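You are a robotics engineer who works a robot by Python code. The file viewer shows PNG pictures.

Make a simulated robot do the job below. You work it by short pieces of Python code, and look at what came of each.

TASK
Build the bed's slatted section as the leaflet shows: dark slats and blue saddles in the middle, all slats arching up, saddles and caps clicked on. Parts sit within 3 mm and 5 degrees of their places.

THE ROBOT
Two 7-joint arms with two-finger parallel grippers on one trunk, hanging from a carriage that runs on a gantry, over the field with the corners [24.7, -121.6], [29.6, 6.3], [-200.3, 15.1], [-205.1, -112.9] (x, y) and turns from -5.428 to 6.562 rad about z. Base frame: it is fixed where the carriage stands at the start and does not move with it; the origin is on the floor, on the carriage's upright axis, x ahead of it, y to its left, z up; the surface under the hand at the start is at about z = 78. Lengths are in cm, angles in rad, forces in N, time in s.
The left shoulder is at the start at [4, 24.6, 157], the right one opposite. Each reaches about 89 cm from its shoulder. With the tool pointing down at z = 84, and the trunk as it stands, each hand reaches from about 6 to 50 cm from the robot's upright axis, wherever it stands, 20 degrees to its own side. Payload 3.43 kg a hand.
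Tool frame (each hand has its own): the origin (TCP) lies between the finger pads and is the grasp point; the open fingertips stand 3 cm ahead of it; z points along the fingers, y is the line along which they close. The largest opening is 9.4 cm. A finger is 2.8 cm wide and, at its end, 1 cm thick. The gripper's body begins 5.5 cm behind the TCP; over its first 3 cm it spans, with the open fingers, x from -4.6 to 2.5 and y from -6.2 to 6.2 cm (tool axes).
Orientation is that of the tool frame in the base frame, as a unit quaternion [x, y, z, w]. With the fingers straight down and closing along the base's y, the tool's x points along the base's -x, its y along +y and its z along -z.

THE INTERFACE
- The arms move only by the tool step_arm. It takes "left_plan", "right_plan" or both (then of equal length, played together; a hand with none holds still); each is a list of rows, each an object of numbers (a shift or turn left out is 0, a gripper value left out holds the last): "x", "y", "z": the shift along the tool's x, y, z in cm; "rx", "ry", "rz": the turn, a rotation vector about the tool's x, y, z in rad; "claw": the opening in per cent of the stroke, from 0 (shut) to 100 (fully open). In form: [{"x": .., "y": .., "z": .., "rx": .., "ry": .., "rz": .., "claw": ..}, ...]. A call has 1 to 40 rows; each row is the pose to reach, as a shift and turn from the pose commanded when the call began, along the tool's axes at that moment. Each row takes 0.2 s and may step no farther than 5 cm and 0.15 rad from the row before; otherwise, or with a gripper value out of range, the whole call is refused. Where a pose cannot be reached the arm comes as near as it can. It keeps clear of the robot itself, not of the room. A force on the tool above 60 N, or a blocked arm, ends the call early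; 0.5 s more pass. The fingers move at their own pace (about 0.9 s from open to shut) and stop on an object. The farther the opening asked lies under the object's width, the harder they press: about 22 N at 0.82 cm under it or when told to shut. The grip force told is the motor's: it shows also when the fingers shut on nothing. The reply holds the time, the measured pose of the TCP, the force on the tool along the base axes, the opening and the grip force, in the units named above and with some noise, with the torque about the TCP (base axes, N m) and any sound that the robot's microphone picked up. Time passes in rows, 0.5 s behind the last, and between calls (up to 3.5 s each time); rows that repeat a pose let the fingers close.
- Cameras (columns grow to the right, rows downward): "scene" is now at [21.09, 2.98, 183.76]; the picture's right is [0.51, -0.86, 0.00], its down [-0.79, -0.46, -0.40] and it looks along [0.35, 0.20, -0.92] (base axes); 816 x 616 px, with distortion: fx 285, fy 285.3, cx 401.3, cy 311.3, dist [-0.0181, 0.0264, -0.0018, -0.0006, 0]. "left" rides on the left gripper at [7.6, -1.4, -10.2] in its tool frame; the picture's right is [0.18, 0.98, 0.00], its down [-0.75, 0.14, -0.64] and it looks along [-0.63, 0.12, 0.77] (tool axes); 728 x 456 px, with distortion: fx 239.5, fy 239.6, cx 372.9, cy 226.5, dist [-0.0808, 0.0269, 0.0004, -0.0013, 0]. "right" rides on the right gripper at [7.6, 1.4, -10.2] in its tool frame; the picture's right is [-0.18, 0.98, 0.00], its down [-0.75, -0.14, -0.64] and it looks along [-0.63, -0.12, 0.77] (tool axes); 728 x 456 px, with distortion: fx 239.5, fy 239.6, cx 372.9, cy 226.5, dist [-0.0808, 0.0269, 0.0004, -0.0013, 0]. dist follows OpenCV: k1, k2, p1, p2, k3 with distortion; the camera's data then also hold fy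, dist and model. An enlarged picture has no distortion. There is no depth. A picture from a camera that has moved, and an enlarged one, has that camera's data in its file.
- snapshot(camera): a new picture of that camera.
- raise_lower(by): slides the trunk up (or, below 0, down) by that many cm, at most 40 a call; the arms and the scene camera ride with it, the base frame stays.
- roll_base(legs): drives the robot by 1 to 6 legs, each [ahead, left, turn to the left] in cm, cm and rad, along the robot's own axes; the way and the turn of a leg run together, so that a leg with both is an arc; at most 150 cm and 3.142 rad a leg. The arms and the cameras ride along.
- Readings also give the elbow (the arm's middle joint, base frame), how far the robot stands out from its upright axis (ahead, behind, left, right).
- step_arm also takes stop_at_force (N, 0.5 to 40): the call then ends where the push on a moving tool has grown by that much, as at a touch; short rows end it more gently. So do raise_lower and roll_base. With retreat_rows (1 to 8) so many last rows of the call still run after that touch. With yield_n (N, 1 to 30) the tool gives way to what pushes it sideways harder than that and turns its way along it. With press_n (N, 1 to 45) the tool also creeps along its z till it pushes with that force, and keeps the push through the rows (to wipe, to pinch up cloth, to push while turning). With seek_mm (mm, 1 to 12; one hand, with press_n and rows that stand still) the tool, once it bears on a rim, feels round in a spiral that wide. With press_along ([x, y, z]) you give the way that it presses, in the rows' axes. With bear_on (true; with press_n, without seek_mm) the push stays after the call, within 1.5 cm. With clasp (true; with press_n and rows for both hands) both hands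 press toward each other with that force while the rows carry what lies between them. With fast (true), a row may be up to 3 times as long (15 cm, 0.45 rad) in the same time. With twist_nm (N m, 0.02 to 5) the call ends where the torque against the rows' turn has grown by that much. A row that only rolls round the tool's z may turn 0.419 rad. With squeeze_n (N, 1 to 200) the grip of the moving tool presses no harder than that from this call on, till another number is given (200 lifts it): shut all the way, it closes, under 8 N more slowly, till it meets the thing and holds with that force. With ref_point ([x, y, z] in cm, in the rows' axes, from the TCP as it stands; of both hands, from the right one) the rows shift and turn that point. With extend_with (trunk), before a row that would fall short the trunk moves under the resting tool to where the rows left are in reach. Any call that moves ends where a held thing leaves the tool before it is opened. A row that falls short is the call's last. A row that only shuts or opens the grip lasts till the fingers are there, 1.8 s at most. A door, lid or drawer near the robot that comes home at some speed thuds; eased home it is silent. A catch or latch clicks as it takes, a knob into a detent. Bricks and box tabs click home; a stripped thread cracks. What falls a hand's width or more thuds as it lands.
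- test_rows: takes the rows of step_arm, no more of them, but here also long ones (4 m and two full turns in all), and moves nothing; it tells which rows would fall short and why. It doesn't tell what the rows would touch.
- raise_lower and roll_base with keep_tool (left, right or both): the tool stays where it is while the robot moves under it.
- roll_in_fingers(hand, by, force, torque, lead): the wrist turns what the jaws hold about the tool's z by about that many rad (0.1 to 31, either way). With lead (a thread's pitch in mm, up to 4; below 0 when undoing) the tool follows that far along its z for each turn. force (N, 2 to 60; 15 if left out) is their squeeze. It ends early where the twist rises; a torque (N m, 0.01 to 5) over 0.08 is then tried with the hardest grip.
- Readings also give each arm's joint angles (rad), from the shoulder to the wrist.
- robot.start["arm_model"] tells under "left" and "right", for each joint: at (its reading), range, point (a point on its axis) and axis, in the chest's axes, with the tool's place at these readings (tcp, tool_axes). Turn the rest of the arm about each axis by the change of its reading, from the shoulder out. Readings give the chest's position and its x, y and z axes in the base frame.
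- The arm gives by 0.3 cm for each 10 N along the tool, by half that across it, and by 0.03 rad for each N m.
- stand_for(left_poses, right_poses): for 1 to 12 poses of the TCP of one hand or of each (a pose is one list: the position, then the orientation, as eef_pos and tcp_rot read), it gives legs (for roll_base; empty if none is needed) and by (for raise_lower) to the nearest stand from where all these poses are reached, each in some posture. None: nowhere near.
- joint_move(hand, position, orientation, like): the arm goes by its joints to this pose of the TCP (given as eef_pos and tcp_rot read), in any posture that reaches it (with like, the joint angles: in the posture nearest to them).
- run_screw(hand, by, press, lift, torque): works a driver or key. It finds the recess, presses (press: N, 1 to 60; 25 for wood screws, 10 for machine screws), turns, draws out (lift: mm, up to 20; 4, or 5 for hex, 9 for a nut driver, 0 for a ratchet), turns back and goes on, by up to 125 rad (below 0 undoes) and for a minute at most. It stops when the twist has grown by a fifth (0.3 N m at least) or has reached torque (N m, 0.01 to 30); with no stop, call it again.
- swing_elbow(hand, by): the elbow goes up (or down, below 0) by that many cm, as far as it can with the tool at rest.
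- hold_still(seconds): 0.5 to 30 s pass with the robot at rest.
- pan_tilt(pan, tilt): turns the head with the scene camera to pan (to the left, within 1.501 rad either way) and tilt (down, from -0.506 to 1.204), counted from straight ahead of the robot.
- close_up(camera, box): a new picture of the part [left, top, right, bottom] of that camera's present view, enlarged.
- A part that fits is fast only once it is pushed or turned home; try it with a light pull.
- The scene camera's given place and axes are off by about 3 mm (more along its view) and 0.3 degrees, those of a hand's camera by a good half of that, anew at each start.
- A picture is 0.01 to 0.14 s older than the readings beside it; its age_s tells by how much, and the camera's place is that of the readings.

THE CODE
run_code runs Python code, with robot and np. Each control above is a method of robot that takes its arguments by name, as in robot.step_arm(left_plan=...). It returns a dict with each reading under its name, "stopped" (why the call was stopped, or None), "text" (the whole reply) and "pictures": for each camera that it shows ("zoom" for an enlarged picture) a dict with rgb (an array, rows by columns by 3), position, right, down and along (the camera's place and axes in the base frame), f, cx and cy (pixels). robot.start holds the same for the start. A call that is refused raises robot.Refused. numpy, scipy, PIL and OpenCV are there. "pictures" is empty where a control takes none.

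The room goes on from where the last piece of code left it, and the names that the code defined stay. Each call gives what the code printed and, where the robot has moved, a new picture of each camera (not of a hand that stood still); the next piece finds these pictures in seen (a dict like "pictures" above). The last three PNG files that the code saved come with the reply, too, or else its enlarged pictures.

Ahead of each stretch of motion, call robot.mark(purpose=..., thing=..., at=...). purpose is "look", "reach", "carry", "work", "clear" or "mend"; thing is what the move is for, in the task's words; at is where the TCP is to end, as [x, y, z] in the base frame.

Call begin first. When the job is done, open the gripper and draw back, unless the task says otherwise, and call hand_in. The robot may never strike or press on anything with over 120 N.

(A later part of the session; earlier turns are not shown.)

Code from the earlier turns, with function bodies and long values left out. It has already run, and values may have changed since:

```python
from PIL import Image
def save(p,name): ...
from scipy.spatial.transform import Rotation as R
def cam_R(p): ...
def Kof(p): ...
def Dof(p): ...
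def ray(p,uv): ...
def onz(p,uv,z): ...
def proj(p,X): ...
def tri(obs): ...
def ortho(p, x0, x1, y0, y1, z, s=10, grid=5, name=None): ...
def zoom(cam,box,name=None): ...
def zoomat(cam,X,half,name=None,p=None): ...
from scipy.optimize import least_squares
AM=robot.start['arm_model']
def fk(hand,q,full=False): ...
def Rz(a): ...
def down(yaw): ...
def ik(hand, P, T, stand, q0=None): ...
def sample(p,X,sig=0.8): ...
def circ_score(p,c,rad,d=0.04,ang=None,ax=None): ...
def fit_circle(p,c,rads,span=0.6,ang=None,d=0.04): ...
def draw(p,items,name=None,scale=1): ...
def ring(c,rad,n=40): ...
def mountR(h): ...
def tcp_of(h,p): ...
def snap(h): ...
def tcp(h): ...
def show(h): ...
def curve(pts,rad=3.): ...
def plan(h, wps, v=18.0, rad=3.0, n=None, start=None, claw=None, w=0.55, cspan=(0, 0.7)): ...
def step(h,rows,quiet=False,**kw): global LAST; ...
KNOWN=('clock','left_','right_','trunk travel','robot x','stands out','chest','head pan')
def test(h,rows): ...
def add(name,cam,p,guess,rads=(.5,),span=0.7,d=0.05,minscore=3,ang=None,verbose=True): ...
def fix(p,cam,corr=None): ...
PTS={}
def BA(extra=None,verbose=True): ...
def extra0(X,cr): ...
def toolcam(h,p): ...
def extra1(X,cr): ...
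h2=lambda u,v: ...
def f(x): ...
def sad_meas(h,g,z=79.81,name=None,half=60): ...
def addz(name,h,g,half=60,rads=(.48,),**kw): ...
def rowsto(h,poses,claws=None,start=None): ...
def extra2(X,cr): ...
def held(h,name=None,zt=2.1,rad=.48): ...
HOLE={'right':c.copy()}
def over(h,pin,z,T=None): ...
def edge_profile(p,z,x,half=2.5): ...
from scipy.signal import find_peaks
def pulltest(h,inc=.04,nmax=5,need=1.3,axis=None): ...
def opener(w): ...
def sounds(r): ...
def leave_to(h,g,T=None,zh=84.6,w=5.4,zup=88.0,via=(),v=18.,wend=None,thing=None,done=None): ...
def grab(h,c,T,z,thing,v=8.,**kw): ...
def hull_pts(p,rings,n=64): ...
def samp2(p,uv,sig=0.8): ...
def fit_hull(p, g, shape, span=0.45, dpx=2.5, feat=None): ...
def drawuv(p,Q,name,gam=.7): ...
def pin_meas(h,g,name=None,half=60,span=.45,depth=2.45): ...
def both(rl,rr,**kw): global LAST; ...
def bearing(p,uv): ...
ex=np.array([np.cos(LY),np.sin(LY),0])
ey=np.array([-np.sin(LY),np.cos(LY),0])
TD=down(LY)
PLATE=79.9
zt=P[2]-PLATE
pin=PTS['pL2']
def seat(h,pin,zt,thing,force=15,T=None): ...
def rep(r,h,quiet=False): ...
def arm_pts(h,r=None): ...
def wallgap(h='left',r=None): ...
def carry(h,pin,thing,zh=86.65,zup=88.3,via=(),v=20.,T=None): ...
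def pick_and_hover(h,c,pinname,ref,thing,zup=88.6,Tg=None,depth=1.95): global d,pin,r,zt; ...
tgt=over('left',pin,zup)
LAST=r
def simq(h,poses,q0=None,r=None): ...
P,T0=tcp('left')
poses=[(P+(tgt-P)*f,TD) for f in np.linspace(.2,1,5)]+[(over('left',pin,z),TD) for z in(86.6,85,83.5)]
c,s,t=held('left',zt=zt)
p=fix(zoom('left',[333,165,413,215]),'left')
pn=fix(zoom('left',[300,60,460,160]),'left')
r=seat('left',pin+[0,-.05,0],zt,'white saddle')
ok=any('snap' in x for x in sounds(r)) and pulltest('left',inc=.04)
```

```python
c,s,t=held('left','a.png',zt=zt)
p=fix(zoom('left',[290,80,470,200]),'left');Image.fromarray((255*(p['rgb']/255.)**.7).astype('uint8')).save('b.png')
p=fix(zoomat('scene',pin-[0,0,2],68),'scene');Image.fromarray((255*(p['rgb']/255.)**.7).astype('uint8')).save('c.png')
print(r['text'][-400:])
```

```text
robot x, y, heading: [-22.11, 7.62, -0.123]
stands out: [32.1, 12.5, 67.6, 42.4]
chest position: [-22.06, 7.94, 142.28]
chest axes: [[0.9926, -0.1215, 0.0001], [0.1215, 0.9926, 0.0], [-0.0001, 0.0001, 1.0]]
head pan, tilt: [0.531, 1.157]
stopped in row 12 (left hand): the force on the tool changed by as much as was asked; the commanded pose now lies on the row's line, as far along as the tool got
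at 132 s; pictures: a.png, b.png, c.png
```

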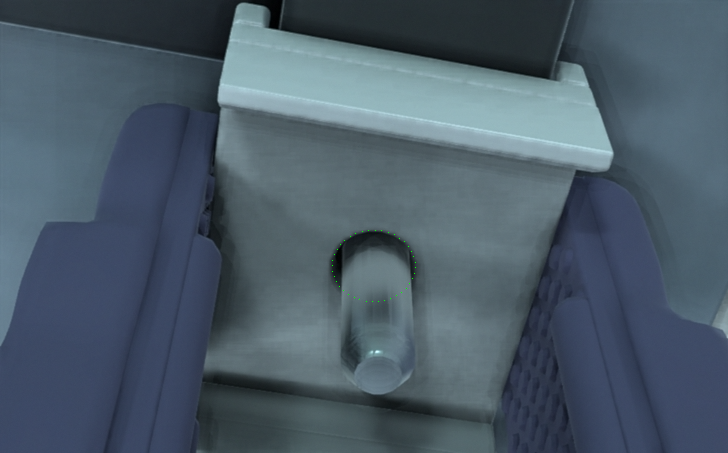

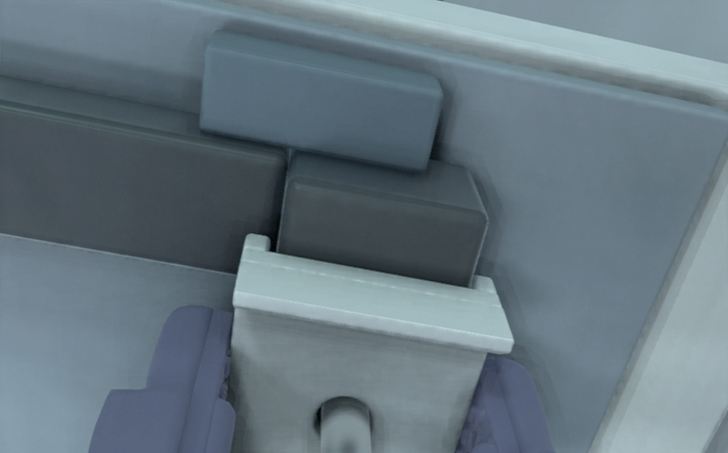

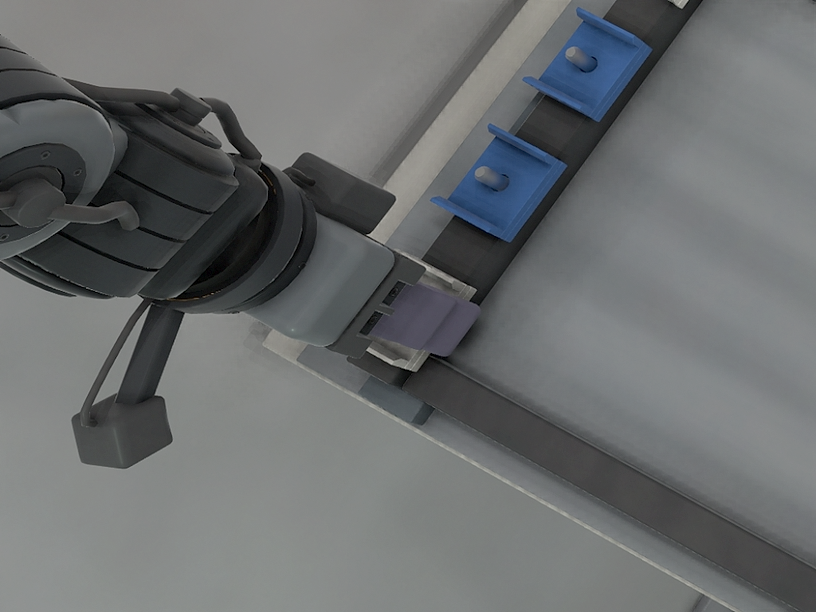

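```python
P,T=tcp('left');robot.mark(purpose='work',thing='white saddle',at=list(P+[.12,.07,0]))
o=np.array([.12,.07,0])
rows=rowsto('left',[(P+o*f+[0,0,dz],TD) for f,dz in[(.6,.25),(1,.25),(1,.08)]+[(1,-z) for z in np.arange(.07,1.3,.15)]])
r=step('left',rows,stop_at_force=22)
ok=any('snap' in x for x in sounds(r)) and pulltest('left',inc=.04);print(ok)
c,s,t=held('left','a.png',zt=zt)
```

```text
t 134.3 stop: stopped in row 9 (left hand): the force on the tool changed by as much as w F [0.3, 0.5, -0.6] M [-0.01, -0.03, 0.02] w 3.84 g 21.7 q [ 0.97  1.55 -2.4   1.52 -0.14  0.04  1.66] elb [-10.09, 65.38, 138.73] []
left TCP [-5.69 69.06 83.94] rot [-0.006  -0.0006 -0.0422]
False
at 134 s; pictures: scene, a.png
```

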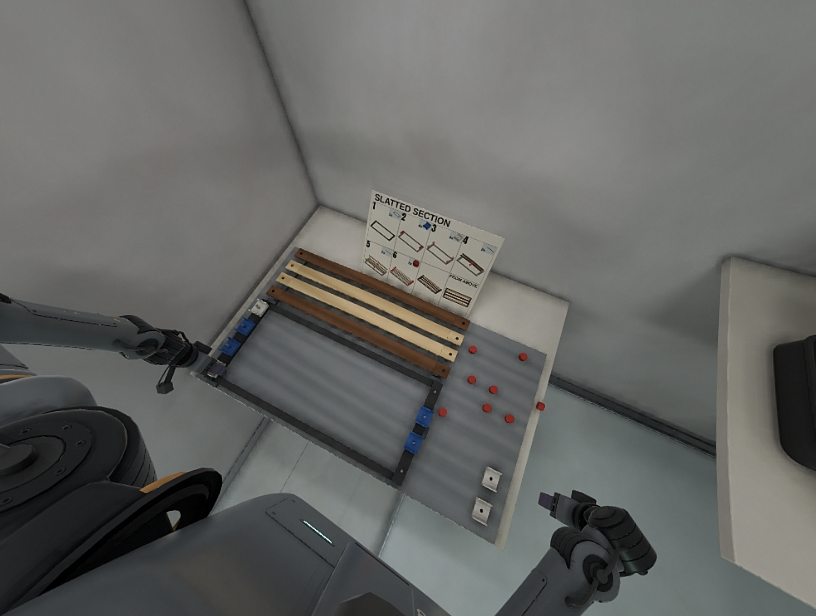

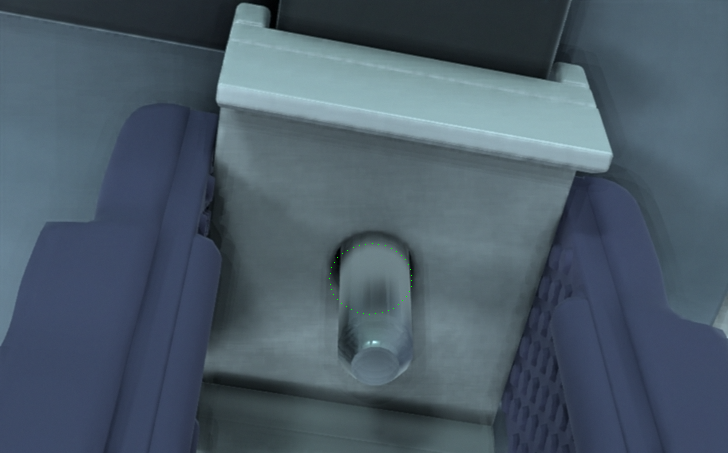

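```python
ok=pulltest('left',inc=.05,nmax=5);print(ok)
if not ok:
    robot.mark(purpose='mend',thing='white saddle',at=[-5.72,69.07,83.8])
    xy=(-5.72,69.08)
    zs=[84.6,85.1,85.4,85.4,85.0,84.6,84.3,84.05]+list(np.arange(83.9,82.6,-.15))
    r=step('left',rowsto('left',[((*xy,z),TD) for z in zs]),stop_at_force=18)
    ok=any('snap' in x for x in sounds(r)) and pulltest('left',inc=.04);print(ok)
    c,s,t=held('left','a.png',zt=zt)
```

```text
pull 1 [-0.18, -0.03, -0.09] [-5.65 69.11 83.94] []
  pull 2 [-0.23, 0.15, 0.13] [-5.85 69.11 83.85] []
  pull 3 [-0.09, -0.87, 0.24] [-5.66 69.24 84.06] []
  pull 4 [-0.04, -1.13, 0.22] [-5.67 69.24 84.06] []
  pull 5 [-0.27, -0.31, -0.1] [-5.74 69.16 84.05] []
None
t 141.2 stop: stopped in row 14 (left hand): the force on the tool changed by as much as  F [-0.2, -0.9, 1.4] M [-0.02, -0.02, -0.01] w 3.84 g 21.8 q [ 0.95  1.55 -2.38  1.52 -0.14  0.04  1.66] elb [-10.17, 65.27, 138.43] []
left TCP [-5.74 69.15 83.82] rot [-0.0044  0.001  -0.0405]
False
at 141 s; pictures: scene, a.png
```

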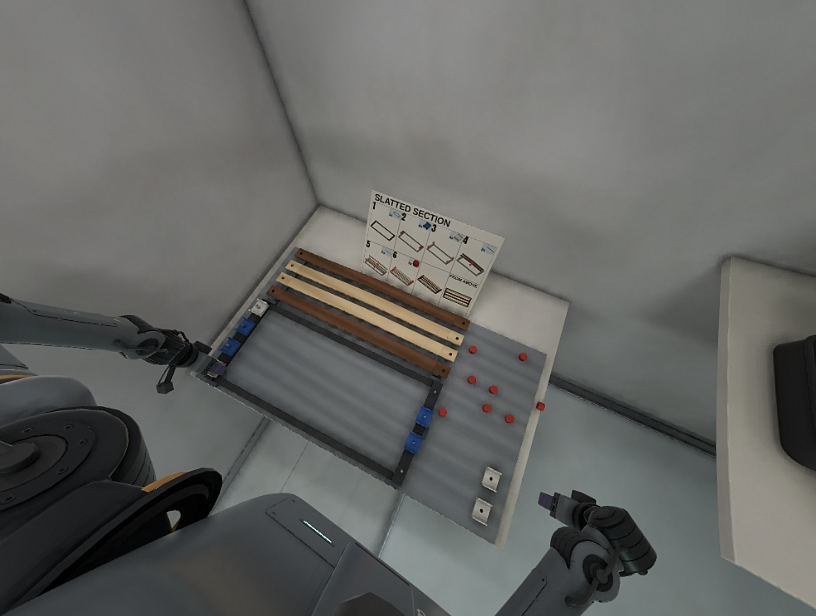

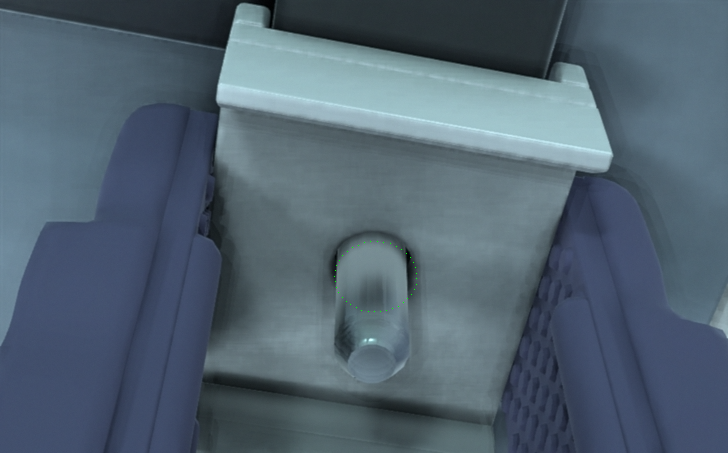

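```python
robot.mark(purpose='work',thing='white saddle',at=[-5.74,69.1,83.8])
r=step('left',[dict(z=0)]*10,press_n=30)
print([l for l in r['text'].split('\n') if not l.startswith(KNOWN)], r.get('left_mean force'))
c,s,t=held('left','a.png',zt=zt)
```

```text
t 143.4 stop:  F [-0.9, -4.7, 25.7] M [-0.11, 0.0, 0.04] w 3.85 g 22.2 q [ 0.93  1.52 -2.39  1.51 -0.1   0.04  1.69] elb [-9.08, 65.04, 138.09] []
left TCP [-5.75 69.08 83.27] rot [-0.0001 -0.0028 -0.0388]
["left joints allow a turn about the tool's z of: [4.712, -1.222]"] [-1.37, -5.25, 23.89]
at 143 s; pictures: scene, left, a.png
```

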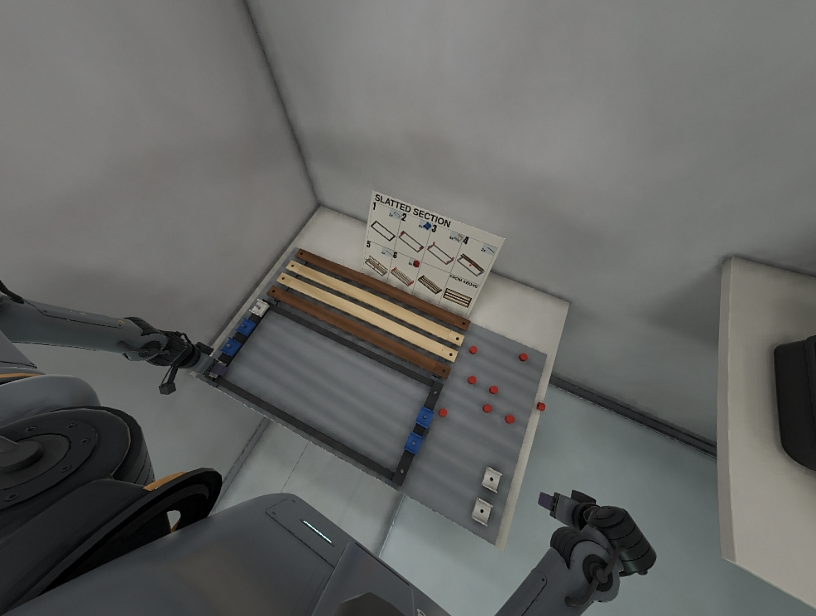

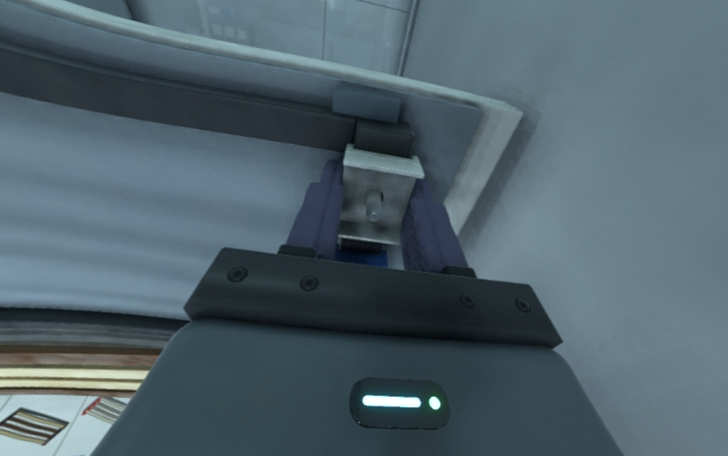

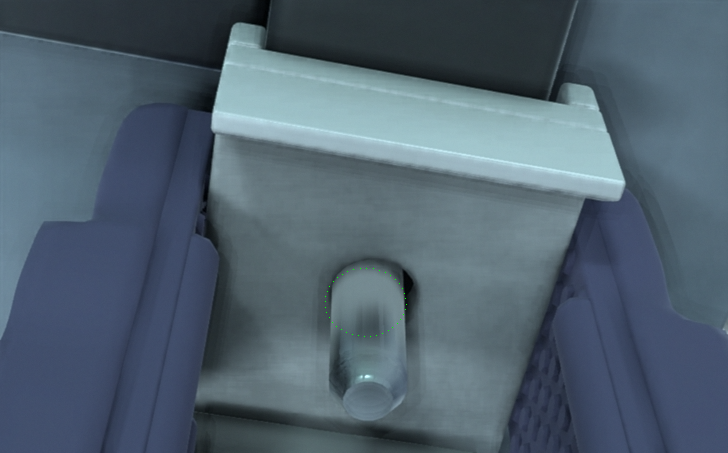

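```python
robot.mark(purpose='mend',thing='white saddle',at=[-5.74,69.07,86.3])
P,T=tcp('left')
r=step('left',[dict(z=-z) for z in(.5,1.1,1.8,2.5,3.1,3.5,3.7)])
P,T=tcp('left')
for z_ in(1.35,1.45,1.55,1.65):
    p0=zoom('left',[303,140,443,228]);q=fix(p0,'left');Pq,Tq=tcp_of('left',p0)
    t=dict(q);t['position']=Tq.T@(q['position']-Pq);t['right'],t['down'],t['along']=(Tq.T@cam_R(q)).T
    print(z_,fit_circle(t,[0,0,z_],(.48,),span=.7,d=.03), [onz(t,uv,z_-1.11) for uv in((212,128),(624,197))])
c,s,t=held('left','a.png',zt=1.45)
p=fix(zoom('left',[333,165,413,215]),'left');draw(p,[ring(pin,.22)],'c.png')
```

```text
t 145.3 stop:  F [0.3, 0.7, -0.7] M [-0.01, 0.0, 0.0] w 3.84 g 22.3 q [ 0.95  1.63 -2.31  1.59 -0.22  0.01  1.61] elb [-11.98, 65.68, 140.49] []
left TCP [-5.66 69.11 86.18] rot [ 0.0057 -0.0011 -0.0402]
1.35 (array([ 0.29, -0.03,  1.35]), 0.48, np.float64(8.099610658460243)) [array([ 2.5 , -1.95,  0.24]), array([2.53, 1.96, 0.24])]
1.45 (array([ 0.23, -0.01,  1.45]), 0.48, np.float64(8.126147311678295)) [array([ 2.45, -1.96,  0.34]), array([2.48, 1.99, 0.34])]
1.55 (array([0.16, 0.  , 1.55]), 0.48, np.float64(7.763251319902296)) [array([ 2.4 , -1.96,  0.44]), array([2.43, 2.02, 0.44])]
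1.65 (array([0.1 , 0.01, 1.65]), 0.48, np.float64(7.79356803441009)) [array([ 2.35, -1.97,  0.54]), array([2.38, 2.06, 0.54])]
at 145 s; pictures: scene, left, a.png, c.png
```

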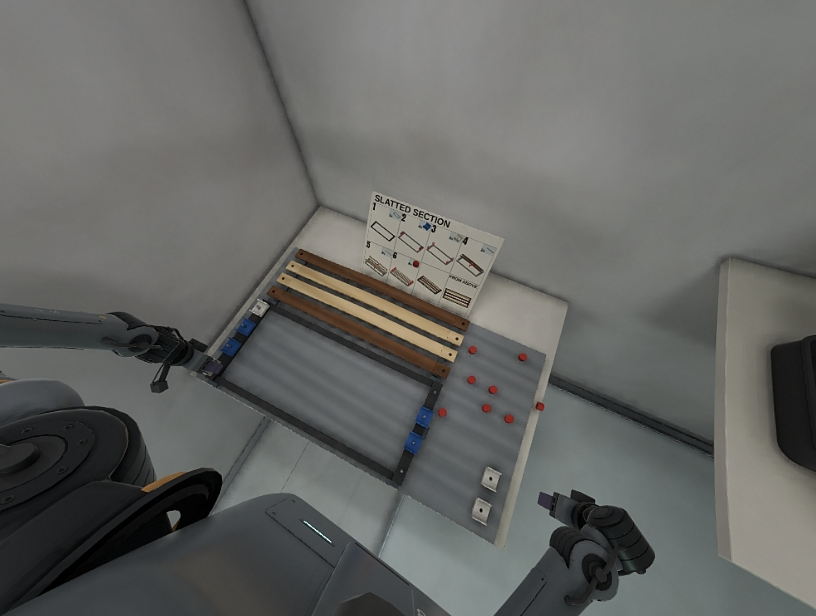

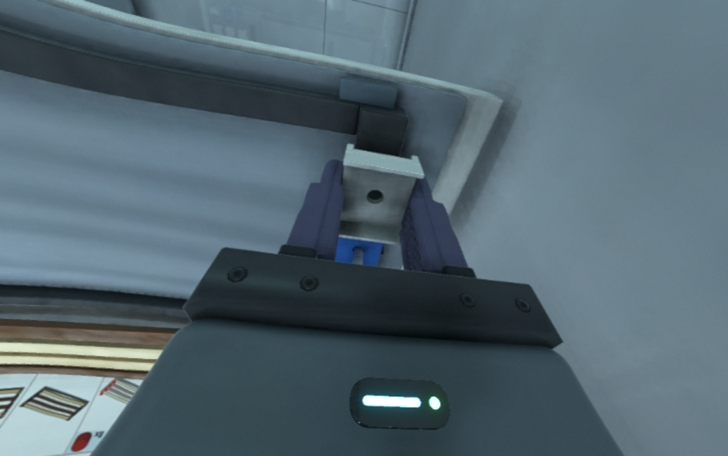

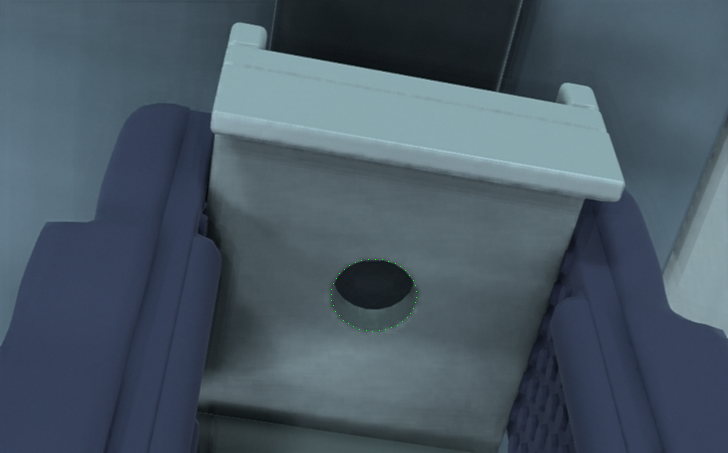

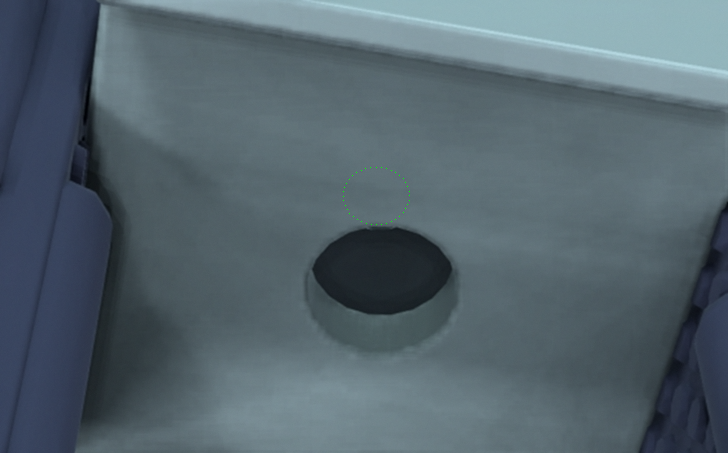

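```python
zt=1.45;HOLE['left']=np.array([.23,-.01,zt])
r=seat('left',pin+[0,-.02,0],zt,'white saddle',force=18)
ok=any('snap' in x for x in sounds(r)) and pulltest('left',inc=.04);print(ok)
c,s,t=held('left','a.png',zt=zt)
```

```text
t 148.5 stop: stopped in row 14 (left hand): the force on the tool changed by as much as  F [0.7, 0.5, 1.5] M [-0.01, -0.02, -0.02] w 3.84 g 22.2 q [ 0.77  1.52 -2.23  1.5  -0.11  0.04  1.68] elb [-9.7, 65.17, 138.13] []
left TCP [-5.86 69.01 83.24] rot [-0.0058 -0.0022 -0.0411]
False
at 148 s; pictures: scene, left, a.png
```

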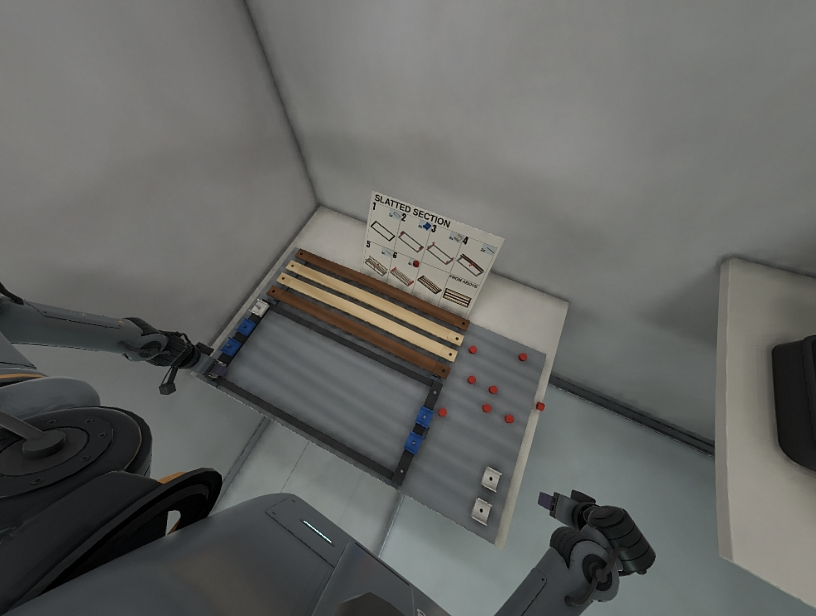

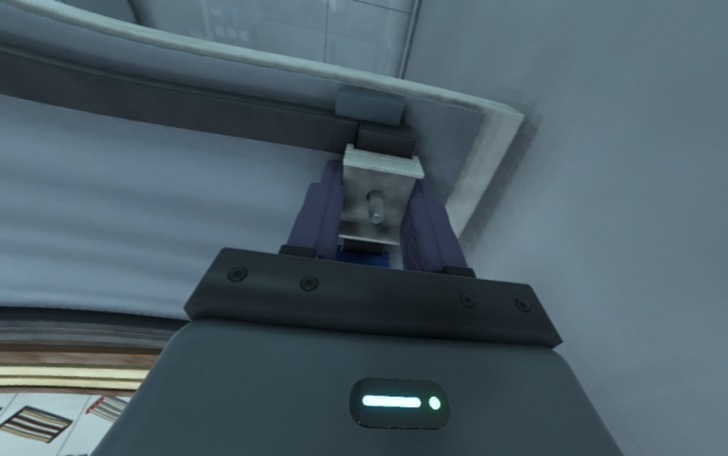

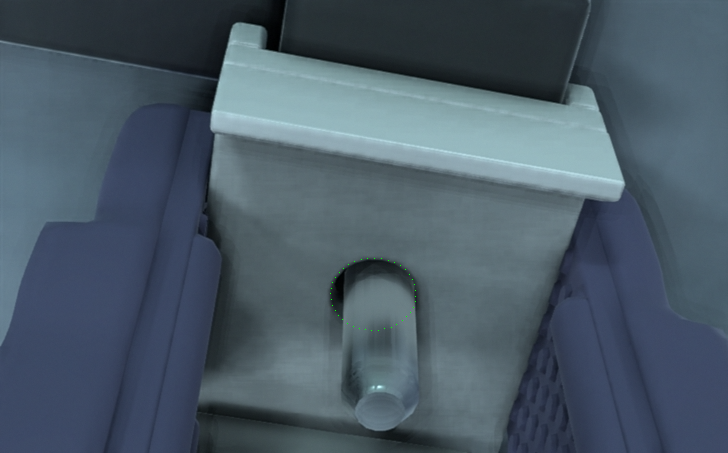

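```python
robot.mark(purpose='work',thing='white saddle',at=[pin[0],pin[1],84.8])
r=robot.step_arm(left_plan=opener(4.6));print(sounds(r))
P,T=tcp('left')
xy=(pin[0],pin[1]-.03)
rows=rowsto('left',[((P[0],P[1],84.0),TD),((P[0],P[1],84.9),TD),((*xy,85.45),TD),((*xy,85.5),TD),((*xy,85.5),TD)],[4.6,4.6,4.6,4.6,1.6])
r=step('left',rows)
zoom('left',[290,120,470,240],'a.png')
```

```text
[]
t 150.8 stop:  F [-0.1, -0.2, -0.6] M [0.03, 0.0, -0.01] w 1.66 g 0.1 q [ 0.81  1.6  -2.19  1.57 -0.19  0.02  1.64] elb [-11.38, 65.58, 140.13] []
left TCP [-5.91 69.07 85.43] rot [ 0.0034  0.0009 -0.03  ]
at 151 s; pictures: scene, left, a.png
```

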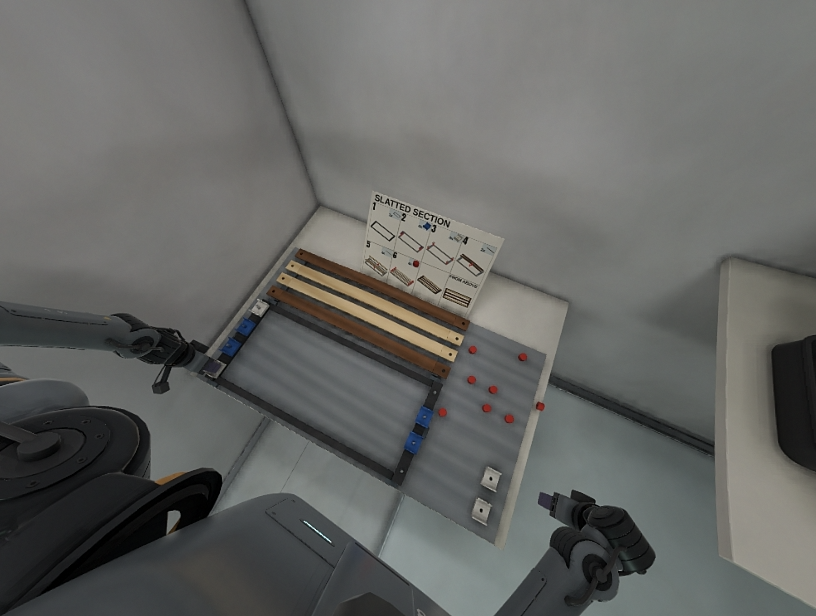

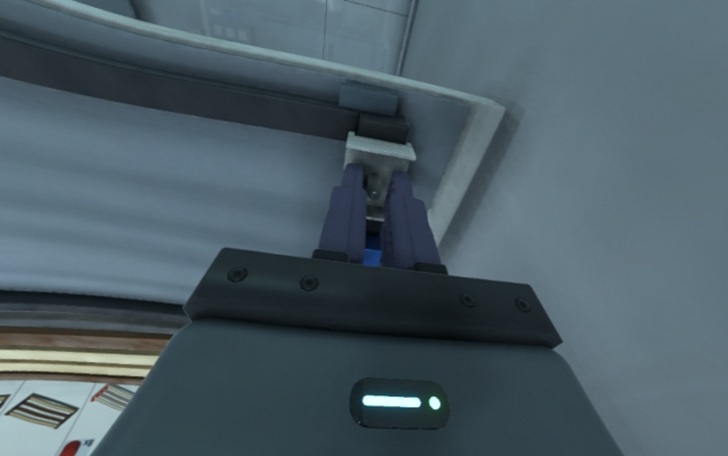

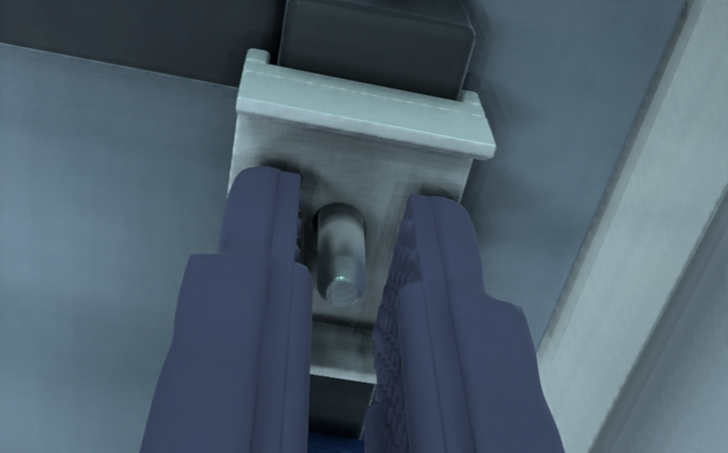

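```python
P,T=tcp('left')
rows=rowsto('left',[((pin[0]-.02,P[1],z),TD) for z in [85.15,84.9]+list(np.arange(84.7,82.8,-.12))])
r=step('left',rows,stop_at_force=38)
zoom('left',[290,120,470,240],'a.png')
```

```text
t 153.7 stop: stopped in row 12 (left hand): the force on the tool changed by as much as  F [-0.2, -0.9, 5.3] M [0.02, 0.01, -0.03] w 1.62 g 0.0 q [ 0.79  1.59 -2.19  1.56 -0.17  0.03  1.64] elb [-10.94, 65.47, 139.51] ['heard: snap']
left TCP [-5.9  68.99 85.06] rot [-0.0024  0.0013 -0.039 ]
at 154 s; pictures: scene, left, a.png
```

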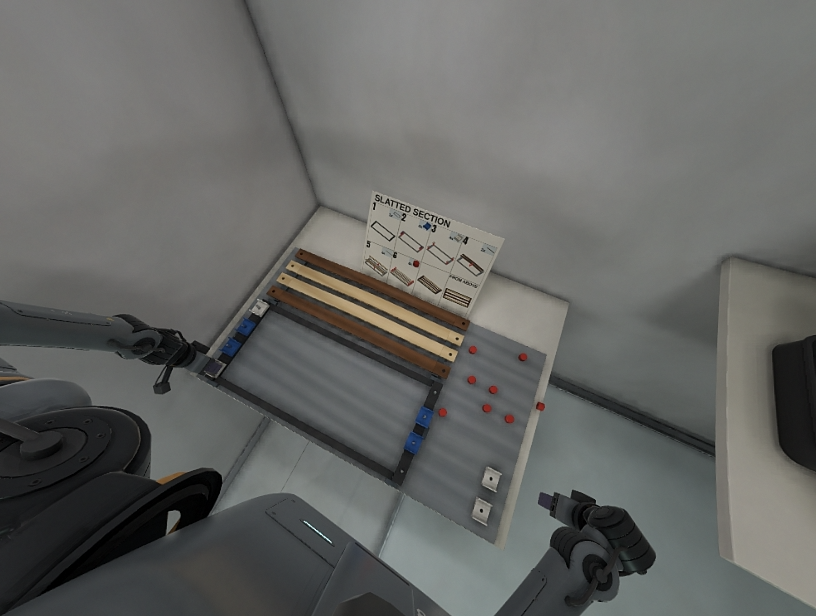

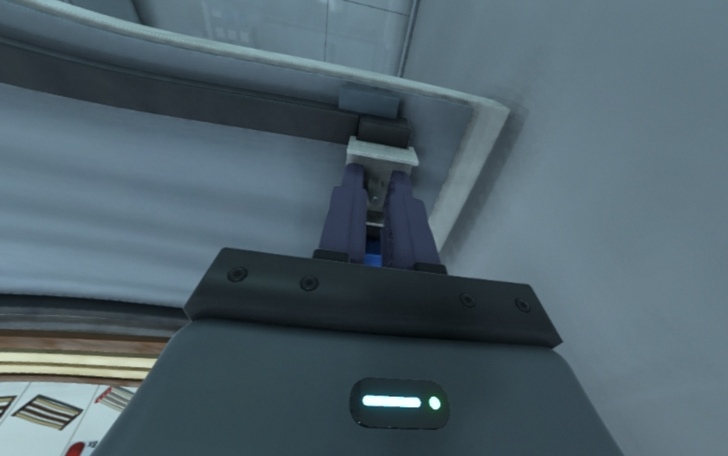

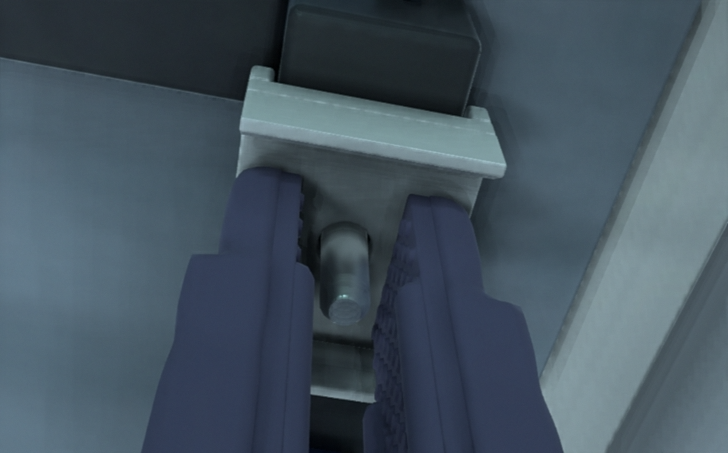

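```python
P,T=tcp('left')
rl=plan('left',[((P[0],P[1],89.5),T),((4,55,95),TD)],rad=2.0,v=16,claw=(1.6,4.8),cspan=(.45,.95))
g=PTS['w3']
rr=plan('right',[((g[0],g[1],88),TD),((g[0],g[1],84.7),TD)],rad=2.5,v=16)
for q,e,pts in simq('left',[((P[0],P[1],89.5),T)]+[(np.array([P[0],P[1],89.5])*(1-f)+f*np.array([4,55,95]),TD) for f in(.25,.5,.75,1)]): print(q,round(e,2),8-(pts[3:6]-PTS['pL2'])@ey)
robot.mark(purpose='reach',thing='white saddle',at=[g[0],g[1],82])
r=both(rl,rr);wallgap()
c,s,p=sad_meas('right',PTS['w3'],z=PLATE,name='a.png');print(c,s,PTS['w3'])
zoomat('scene',(PTS['pL2']+PTS['pL3'])/2,68,'b.png')
```

```text
[ 0.81  1.75 -2.08  1.69 -0.31  0.01  1.56] 0.0 [11.47  8.07  8.02]
[ 0.84  1.77 -2.01  1.8  -0.42 -0.08  1.6 ] 0.0 [11.49 10.82 11.46]
[ 0.88  1.77 -1.94  1.9  -0.52 -0.16  1.66] 0.0 [11.48 13.62 14.86]
[ 0.92  1.75 -1.88  1.98 -0.63 -0.23  1.75] 0.0 [11.46 16.53 18.26]
[ 0.96  1.7  -1.82  2.04 -0.75 -0.28  1.86] 0.0 [11.46 19.59 21.66]
every row is in reach
t 156.2 stop:  F [0.3, 0.2, 0.4] M [0.05, 0.01, 0.01] w 4.83 g 0.0 q [ 0.93  1.7  -1.8   2.04 -0.74 -0.28  1.86] elb [-12.51, 65.64, 142.33] []
left TCP [ 3.78 54.87 95.03] rot [ 0.0038  0.0011 -0.0389]
t 156.2 stop:  F [-0.3, 0.3, 0.1] M [0.01, 0.04, 0.02] w 5.44 g 0.0 q [-0.55  0.02 -0.1   1.98  0.25 -1.43 -0.24] elb [-36.17, -15.22, 111.5] []
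right TCP [ -1.21 -18.26  84.66] rot [ 0.0009  0.0008 -0.0358]
elbow, wrist-yaw, wrist at [[-12.4, 65.8, 142.3], [4.6, 56.9, 121.3], [3.9, 54.9, 113.8]] axis gaps to wall [11.49 19.69 21.77]
[ -1.07 -18.2   79.9 ] 9.550920319921099 [ -0.92 -18.18  79.93]
at 156 s; pictures: scene, right, left, a.png, b.png
```

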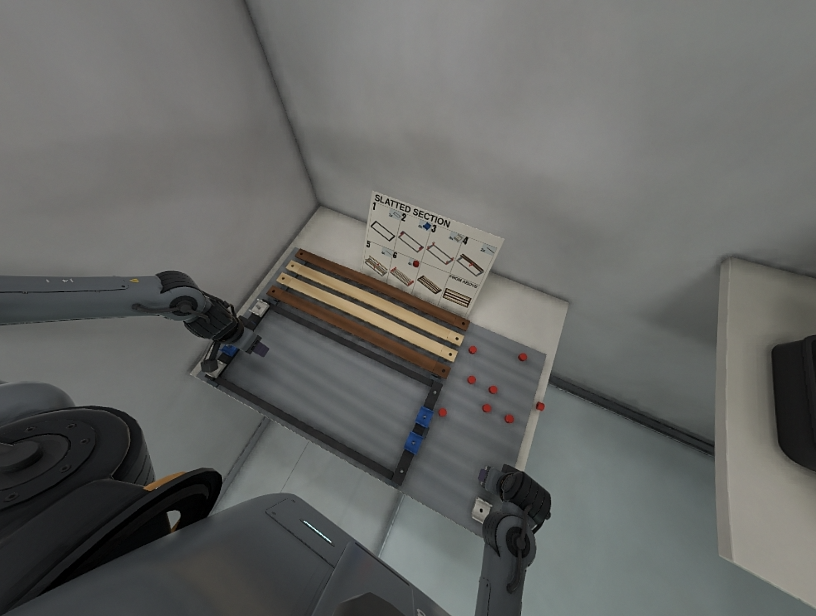

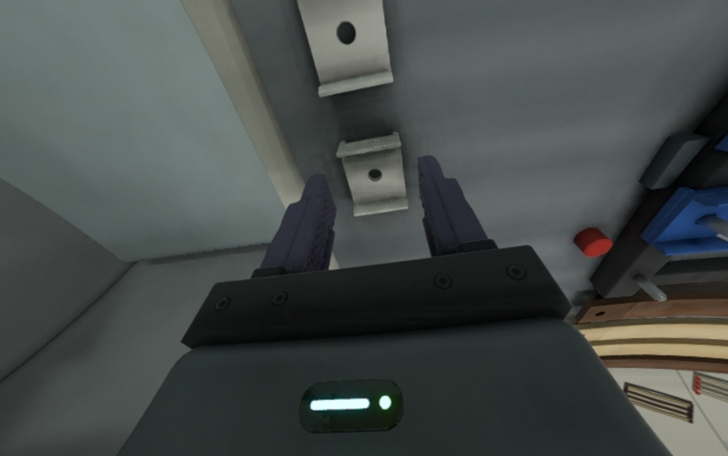

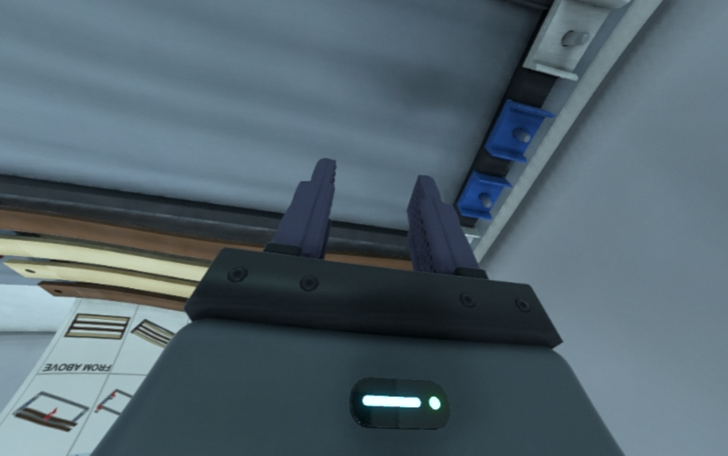

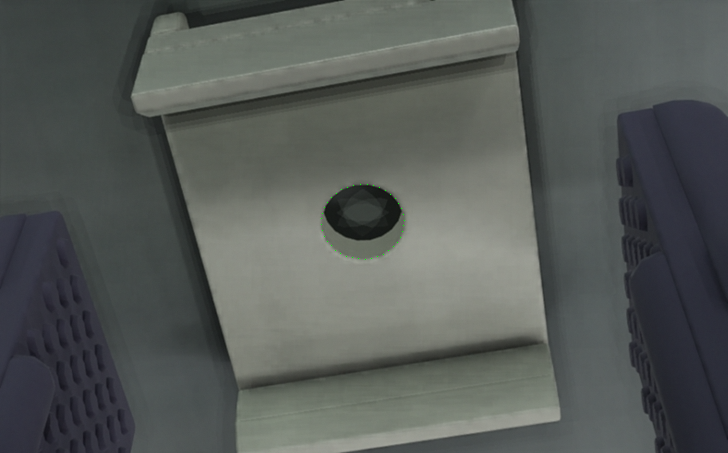

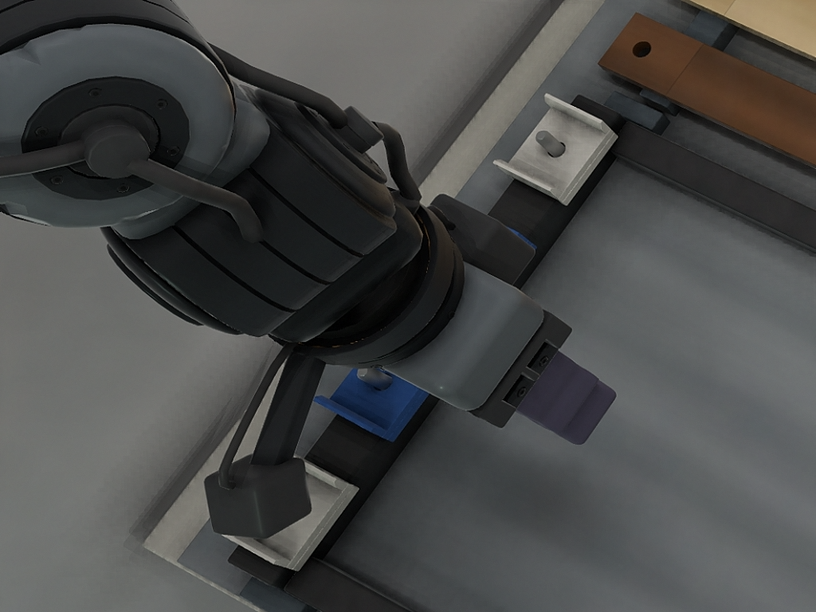

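```python
pick_and_hover('right',c,'pR1','pR2','white saddle',zup=88.6)
```

```text
t 158.5 stop:  F [0.3, 0.9, -0.7] M [-0.01, -0.04, 0.0] w 3.83 g 22.2 q [-0.53 -0.02 -0.07  1.89  0.23 -1.36 -0.26] elb [-35.3, -14.21, 111.18] []
right TCP [ -0.91 -18.09  81.94] rot [ 0.0023 -0.0002 -0.0433]
hole [0.04 0.05 2.04] 6.8071358542666305
t 161.3 stop:  F [-0.1, -0.3, -1.0] M [0.02, 0.0, 0.03] w 3.83 g 22.0 q [ 0.06 -0.04 -0.73  1.51  0.34 -1.58  0.31] elb [-16.71, -13.88, 108.72] []
right TCP [14.12  4.16 86.92] rot [-0.0022  0.002  -0.0354]
hole [0.04 0.04 2.04] 7.141301256029668
d [-0.08 -0.08  0.  ] 5.80813075566225
at 161 s; pictures: scene, right, b.png, c.png
```

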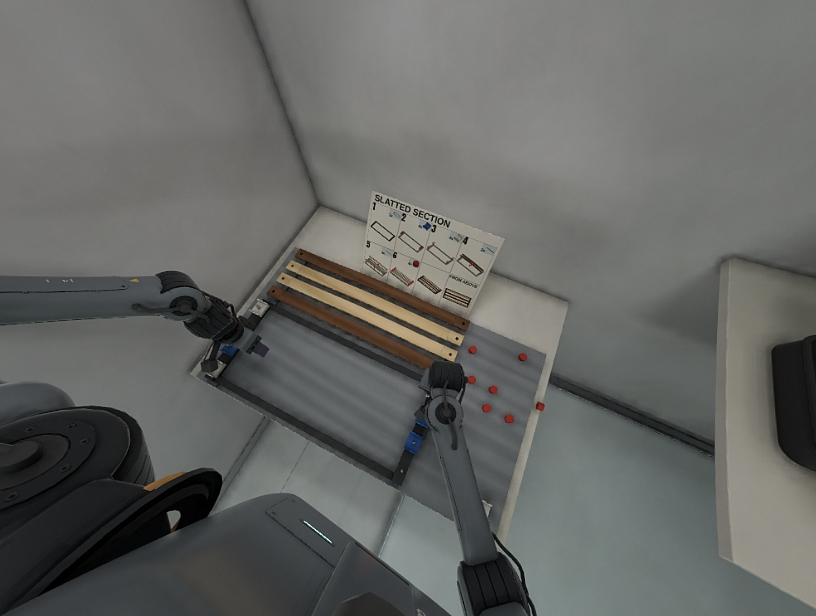

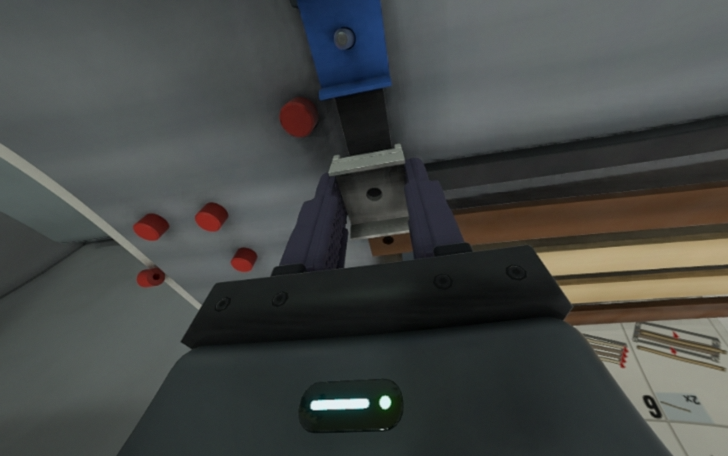

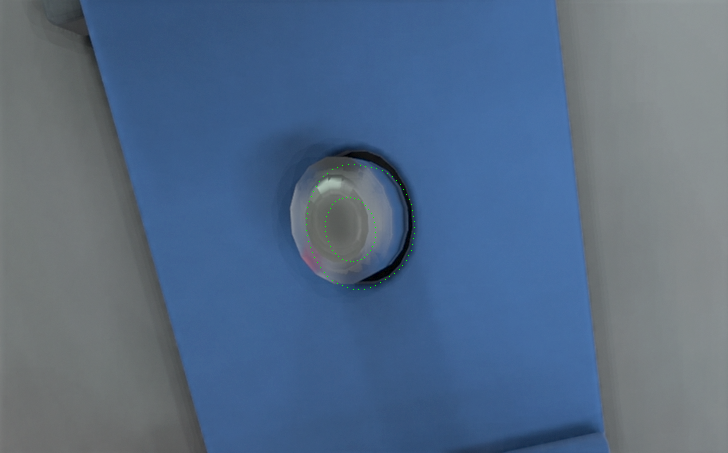

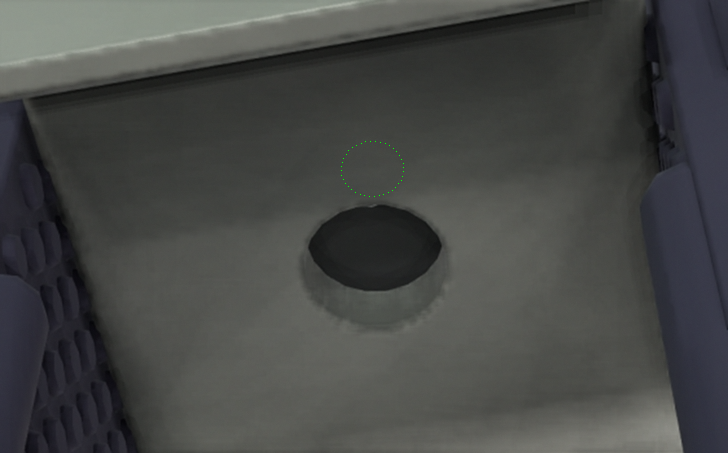

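```python
def pin_meas2(h,g,name=None,half=60,span=.45,depth=1.0,feat=None):
    p=fix(zoomat(h,np.array(g)-[0,0,1],half),h)
    c,s,Q=fit_hull(p,g,[(0,.22),(-.4,.40),(-depth,.40)],span,feat=feat)
    if name: drawuv(p,np.vstack([Q,proj(p,ring(c,.2))]),name)
    return c,s
c,s=pin_meas2('right',PTS['pR2'],'a.png',feat=lambda a:a[...,0]);d=c-PTS['pR2'];print(d,s)
if np.linalg.norm(d-[-.12,-.18,0])<.07:
    r=seat('right',pin+d*.9,zt,'white saddle',force=18)
    ok=any('snap' in x for x in sounds(r)) and pulltest('right',inc=.04);print(ok)
    if ok:
        r=leave_to('right',PTS['w4'],thing='white saddle',done='white saddle',w=5.2,zup=88.4,v=20)
        c,s,p=sad_meas('right',PTS['w4'],z=PLATE,name='b.png');print(c,s,PTS['w4'])
```

```text
[-0.15 -0.2   0.  ] 5.874139923924466
t 164.3 stop: stopped in row 12 (right hand): the force on the tool changed by as much as F [-1.1, 2.6, 0.9] M [0.05, -0.02, -0.02] w 3.83 g 21.8 q [ 0.04 -0.07 -0.69  1.43  0.31 -1.5   0.3 ] elb [-16.71, -13.1, 108.62] ['heard: snap']
right TCP [14.02  4.31 83.95] rot [ 0.0029  0.0004 -0.0342]
  pull 1 [0.3, 2.93, 0.31] [14.01  4.3  83.95] []
  pull 2 [1.08, 4.83, -2.96] [14.02  4.3  83.95] []
True
opened 5.22 []
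t 170.2 stop:  F [0.3, 0.0, -0.8] M [0.02, -0.02, 0.01] w 5.22 g 0.1 q [-0.79 -0.01 -0.05  2.1   0.17 -1.3  -0.22] elb [-42.74, -14.05, 116.14] []
right TCP [ -9.   -17.9   84.59] rot [-0.0052 -0.003  -0.0425]
[ -9.03 -17.79  79.9 ] 10.029817086420115 [ -8.89 -17.85  79.92]
at 170 s; pictures: scene, right, a.png, b.png
```

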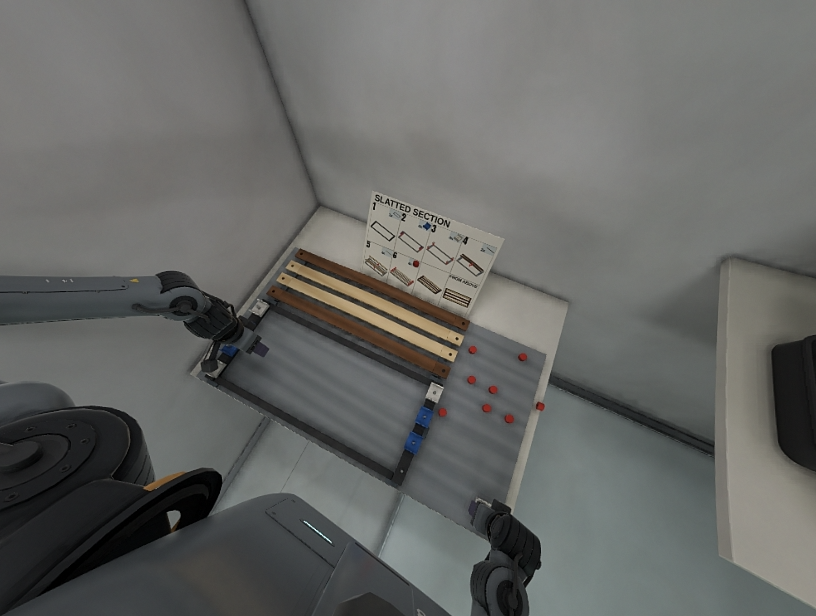

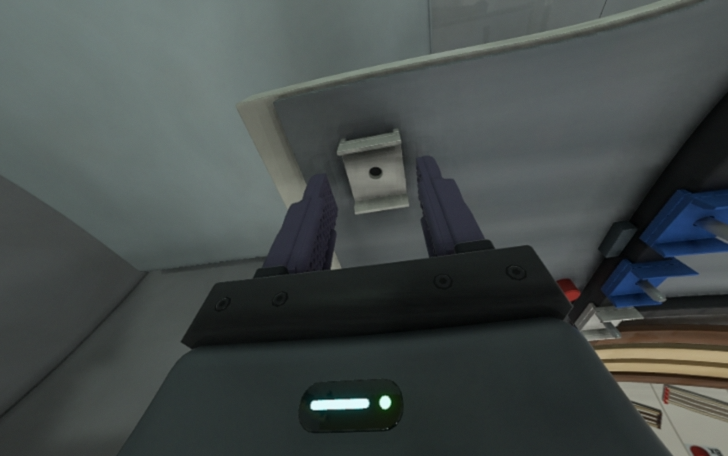

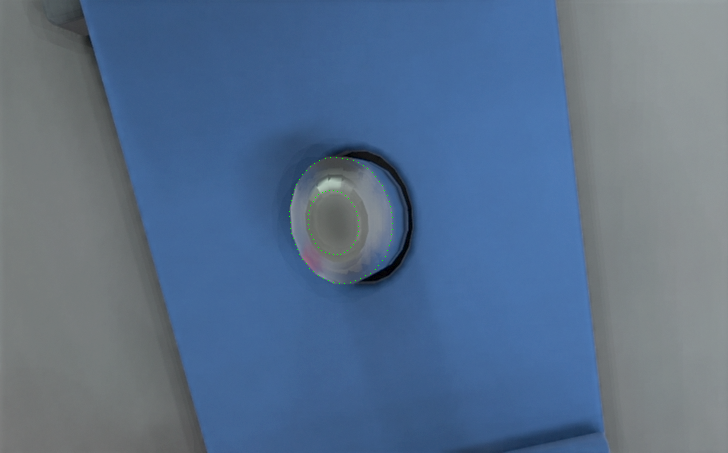

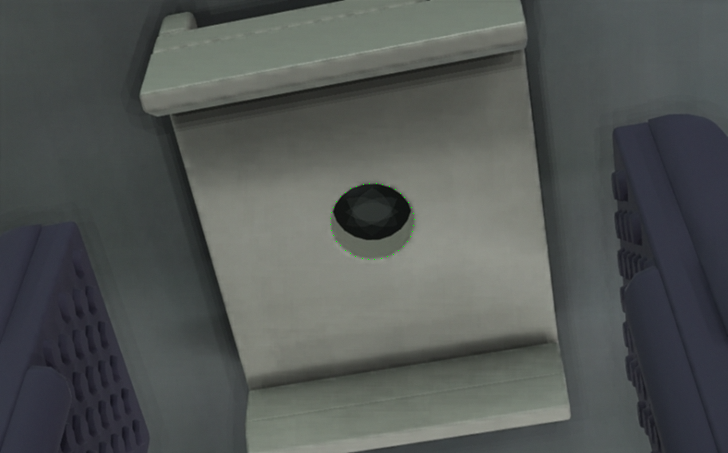

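```python
pick_and_hover('right',c,'pR4',None,'white saddle',zup=88.5)
def rail_y(h,pin,x=-3.1):
    pn=fix(zoom(h,[290,60,460,166]),h)
    ys=np.arange(-2.5,2.5,.01);X=np.array([[pin[0],pin[1],81.25]])[None]+np.arange(x-.2,x+.2,.05)[:,None,None]*ex+ys[None,:,None]*ey
    g=np.abs(np.gradient(sample(pn,X).mean((0,2))));pk,_=find_peaks(g,height=g.max()*.25,distance=8);print(ys[pk],g[pk])
    xs=np.arange(-5,-2.9,.01);X=np.array([[pin[0],pin[1],81.25]])[None]+np.arange(-.8,.8,.05)[:,None,None]*ey+xs[None,:,None]*ex
    g=np.abs(np.gradient(sample(pn,X).mean((0,2))));pk,_=find_peaks(g,height=g.max()*.15,distance=8);print(xs[pk],g[pk])
    return pn
save(rail_y('right',pin),'b.png')
```

```text
t 172.4 stop:  F [0.1, 0.0, -0.1] M [-0.01, 0.02, -0.01] w 3.85 g 21.9 q [-0.76 -0.05 -0.01  2.01  0.13 -1.24 -0.23] elb [-41.69, -12.6, 115.49] []
right TCP [ -9.13 -17.81  82.08] rot [ 0.0016  0.0001 -0.0435]
hole [-0.21  0.04  2.18] 8.257347318370977
t 174.9 stop:  F [0.2, 0.5, -0.5] M [0.02, 0.02, -0.03] w 3.85 g 22.2 q [-0.12  0.38 -1.29  1.95  0.49 -1.55  0.73] elb [-25.34, -26.03, 109.65] []
right TCP [-8.58  5.05 86.91] rot [ 0.0021 -0.001  -0.0352]
hole [-0.22  0.04  2.18] 9.132259390608585
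[-1.41  1.56] [4.44 7.84]
[-4.05 -3.93 -3.82 -3.69 -3.61 -3.52] [1.58 1.28 0.7  1.56 2.7  2.98]
at 175 s; pictures: scene, right, c.png, b.png
```

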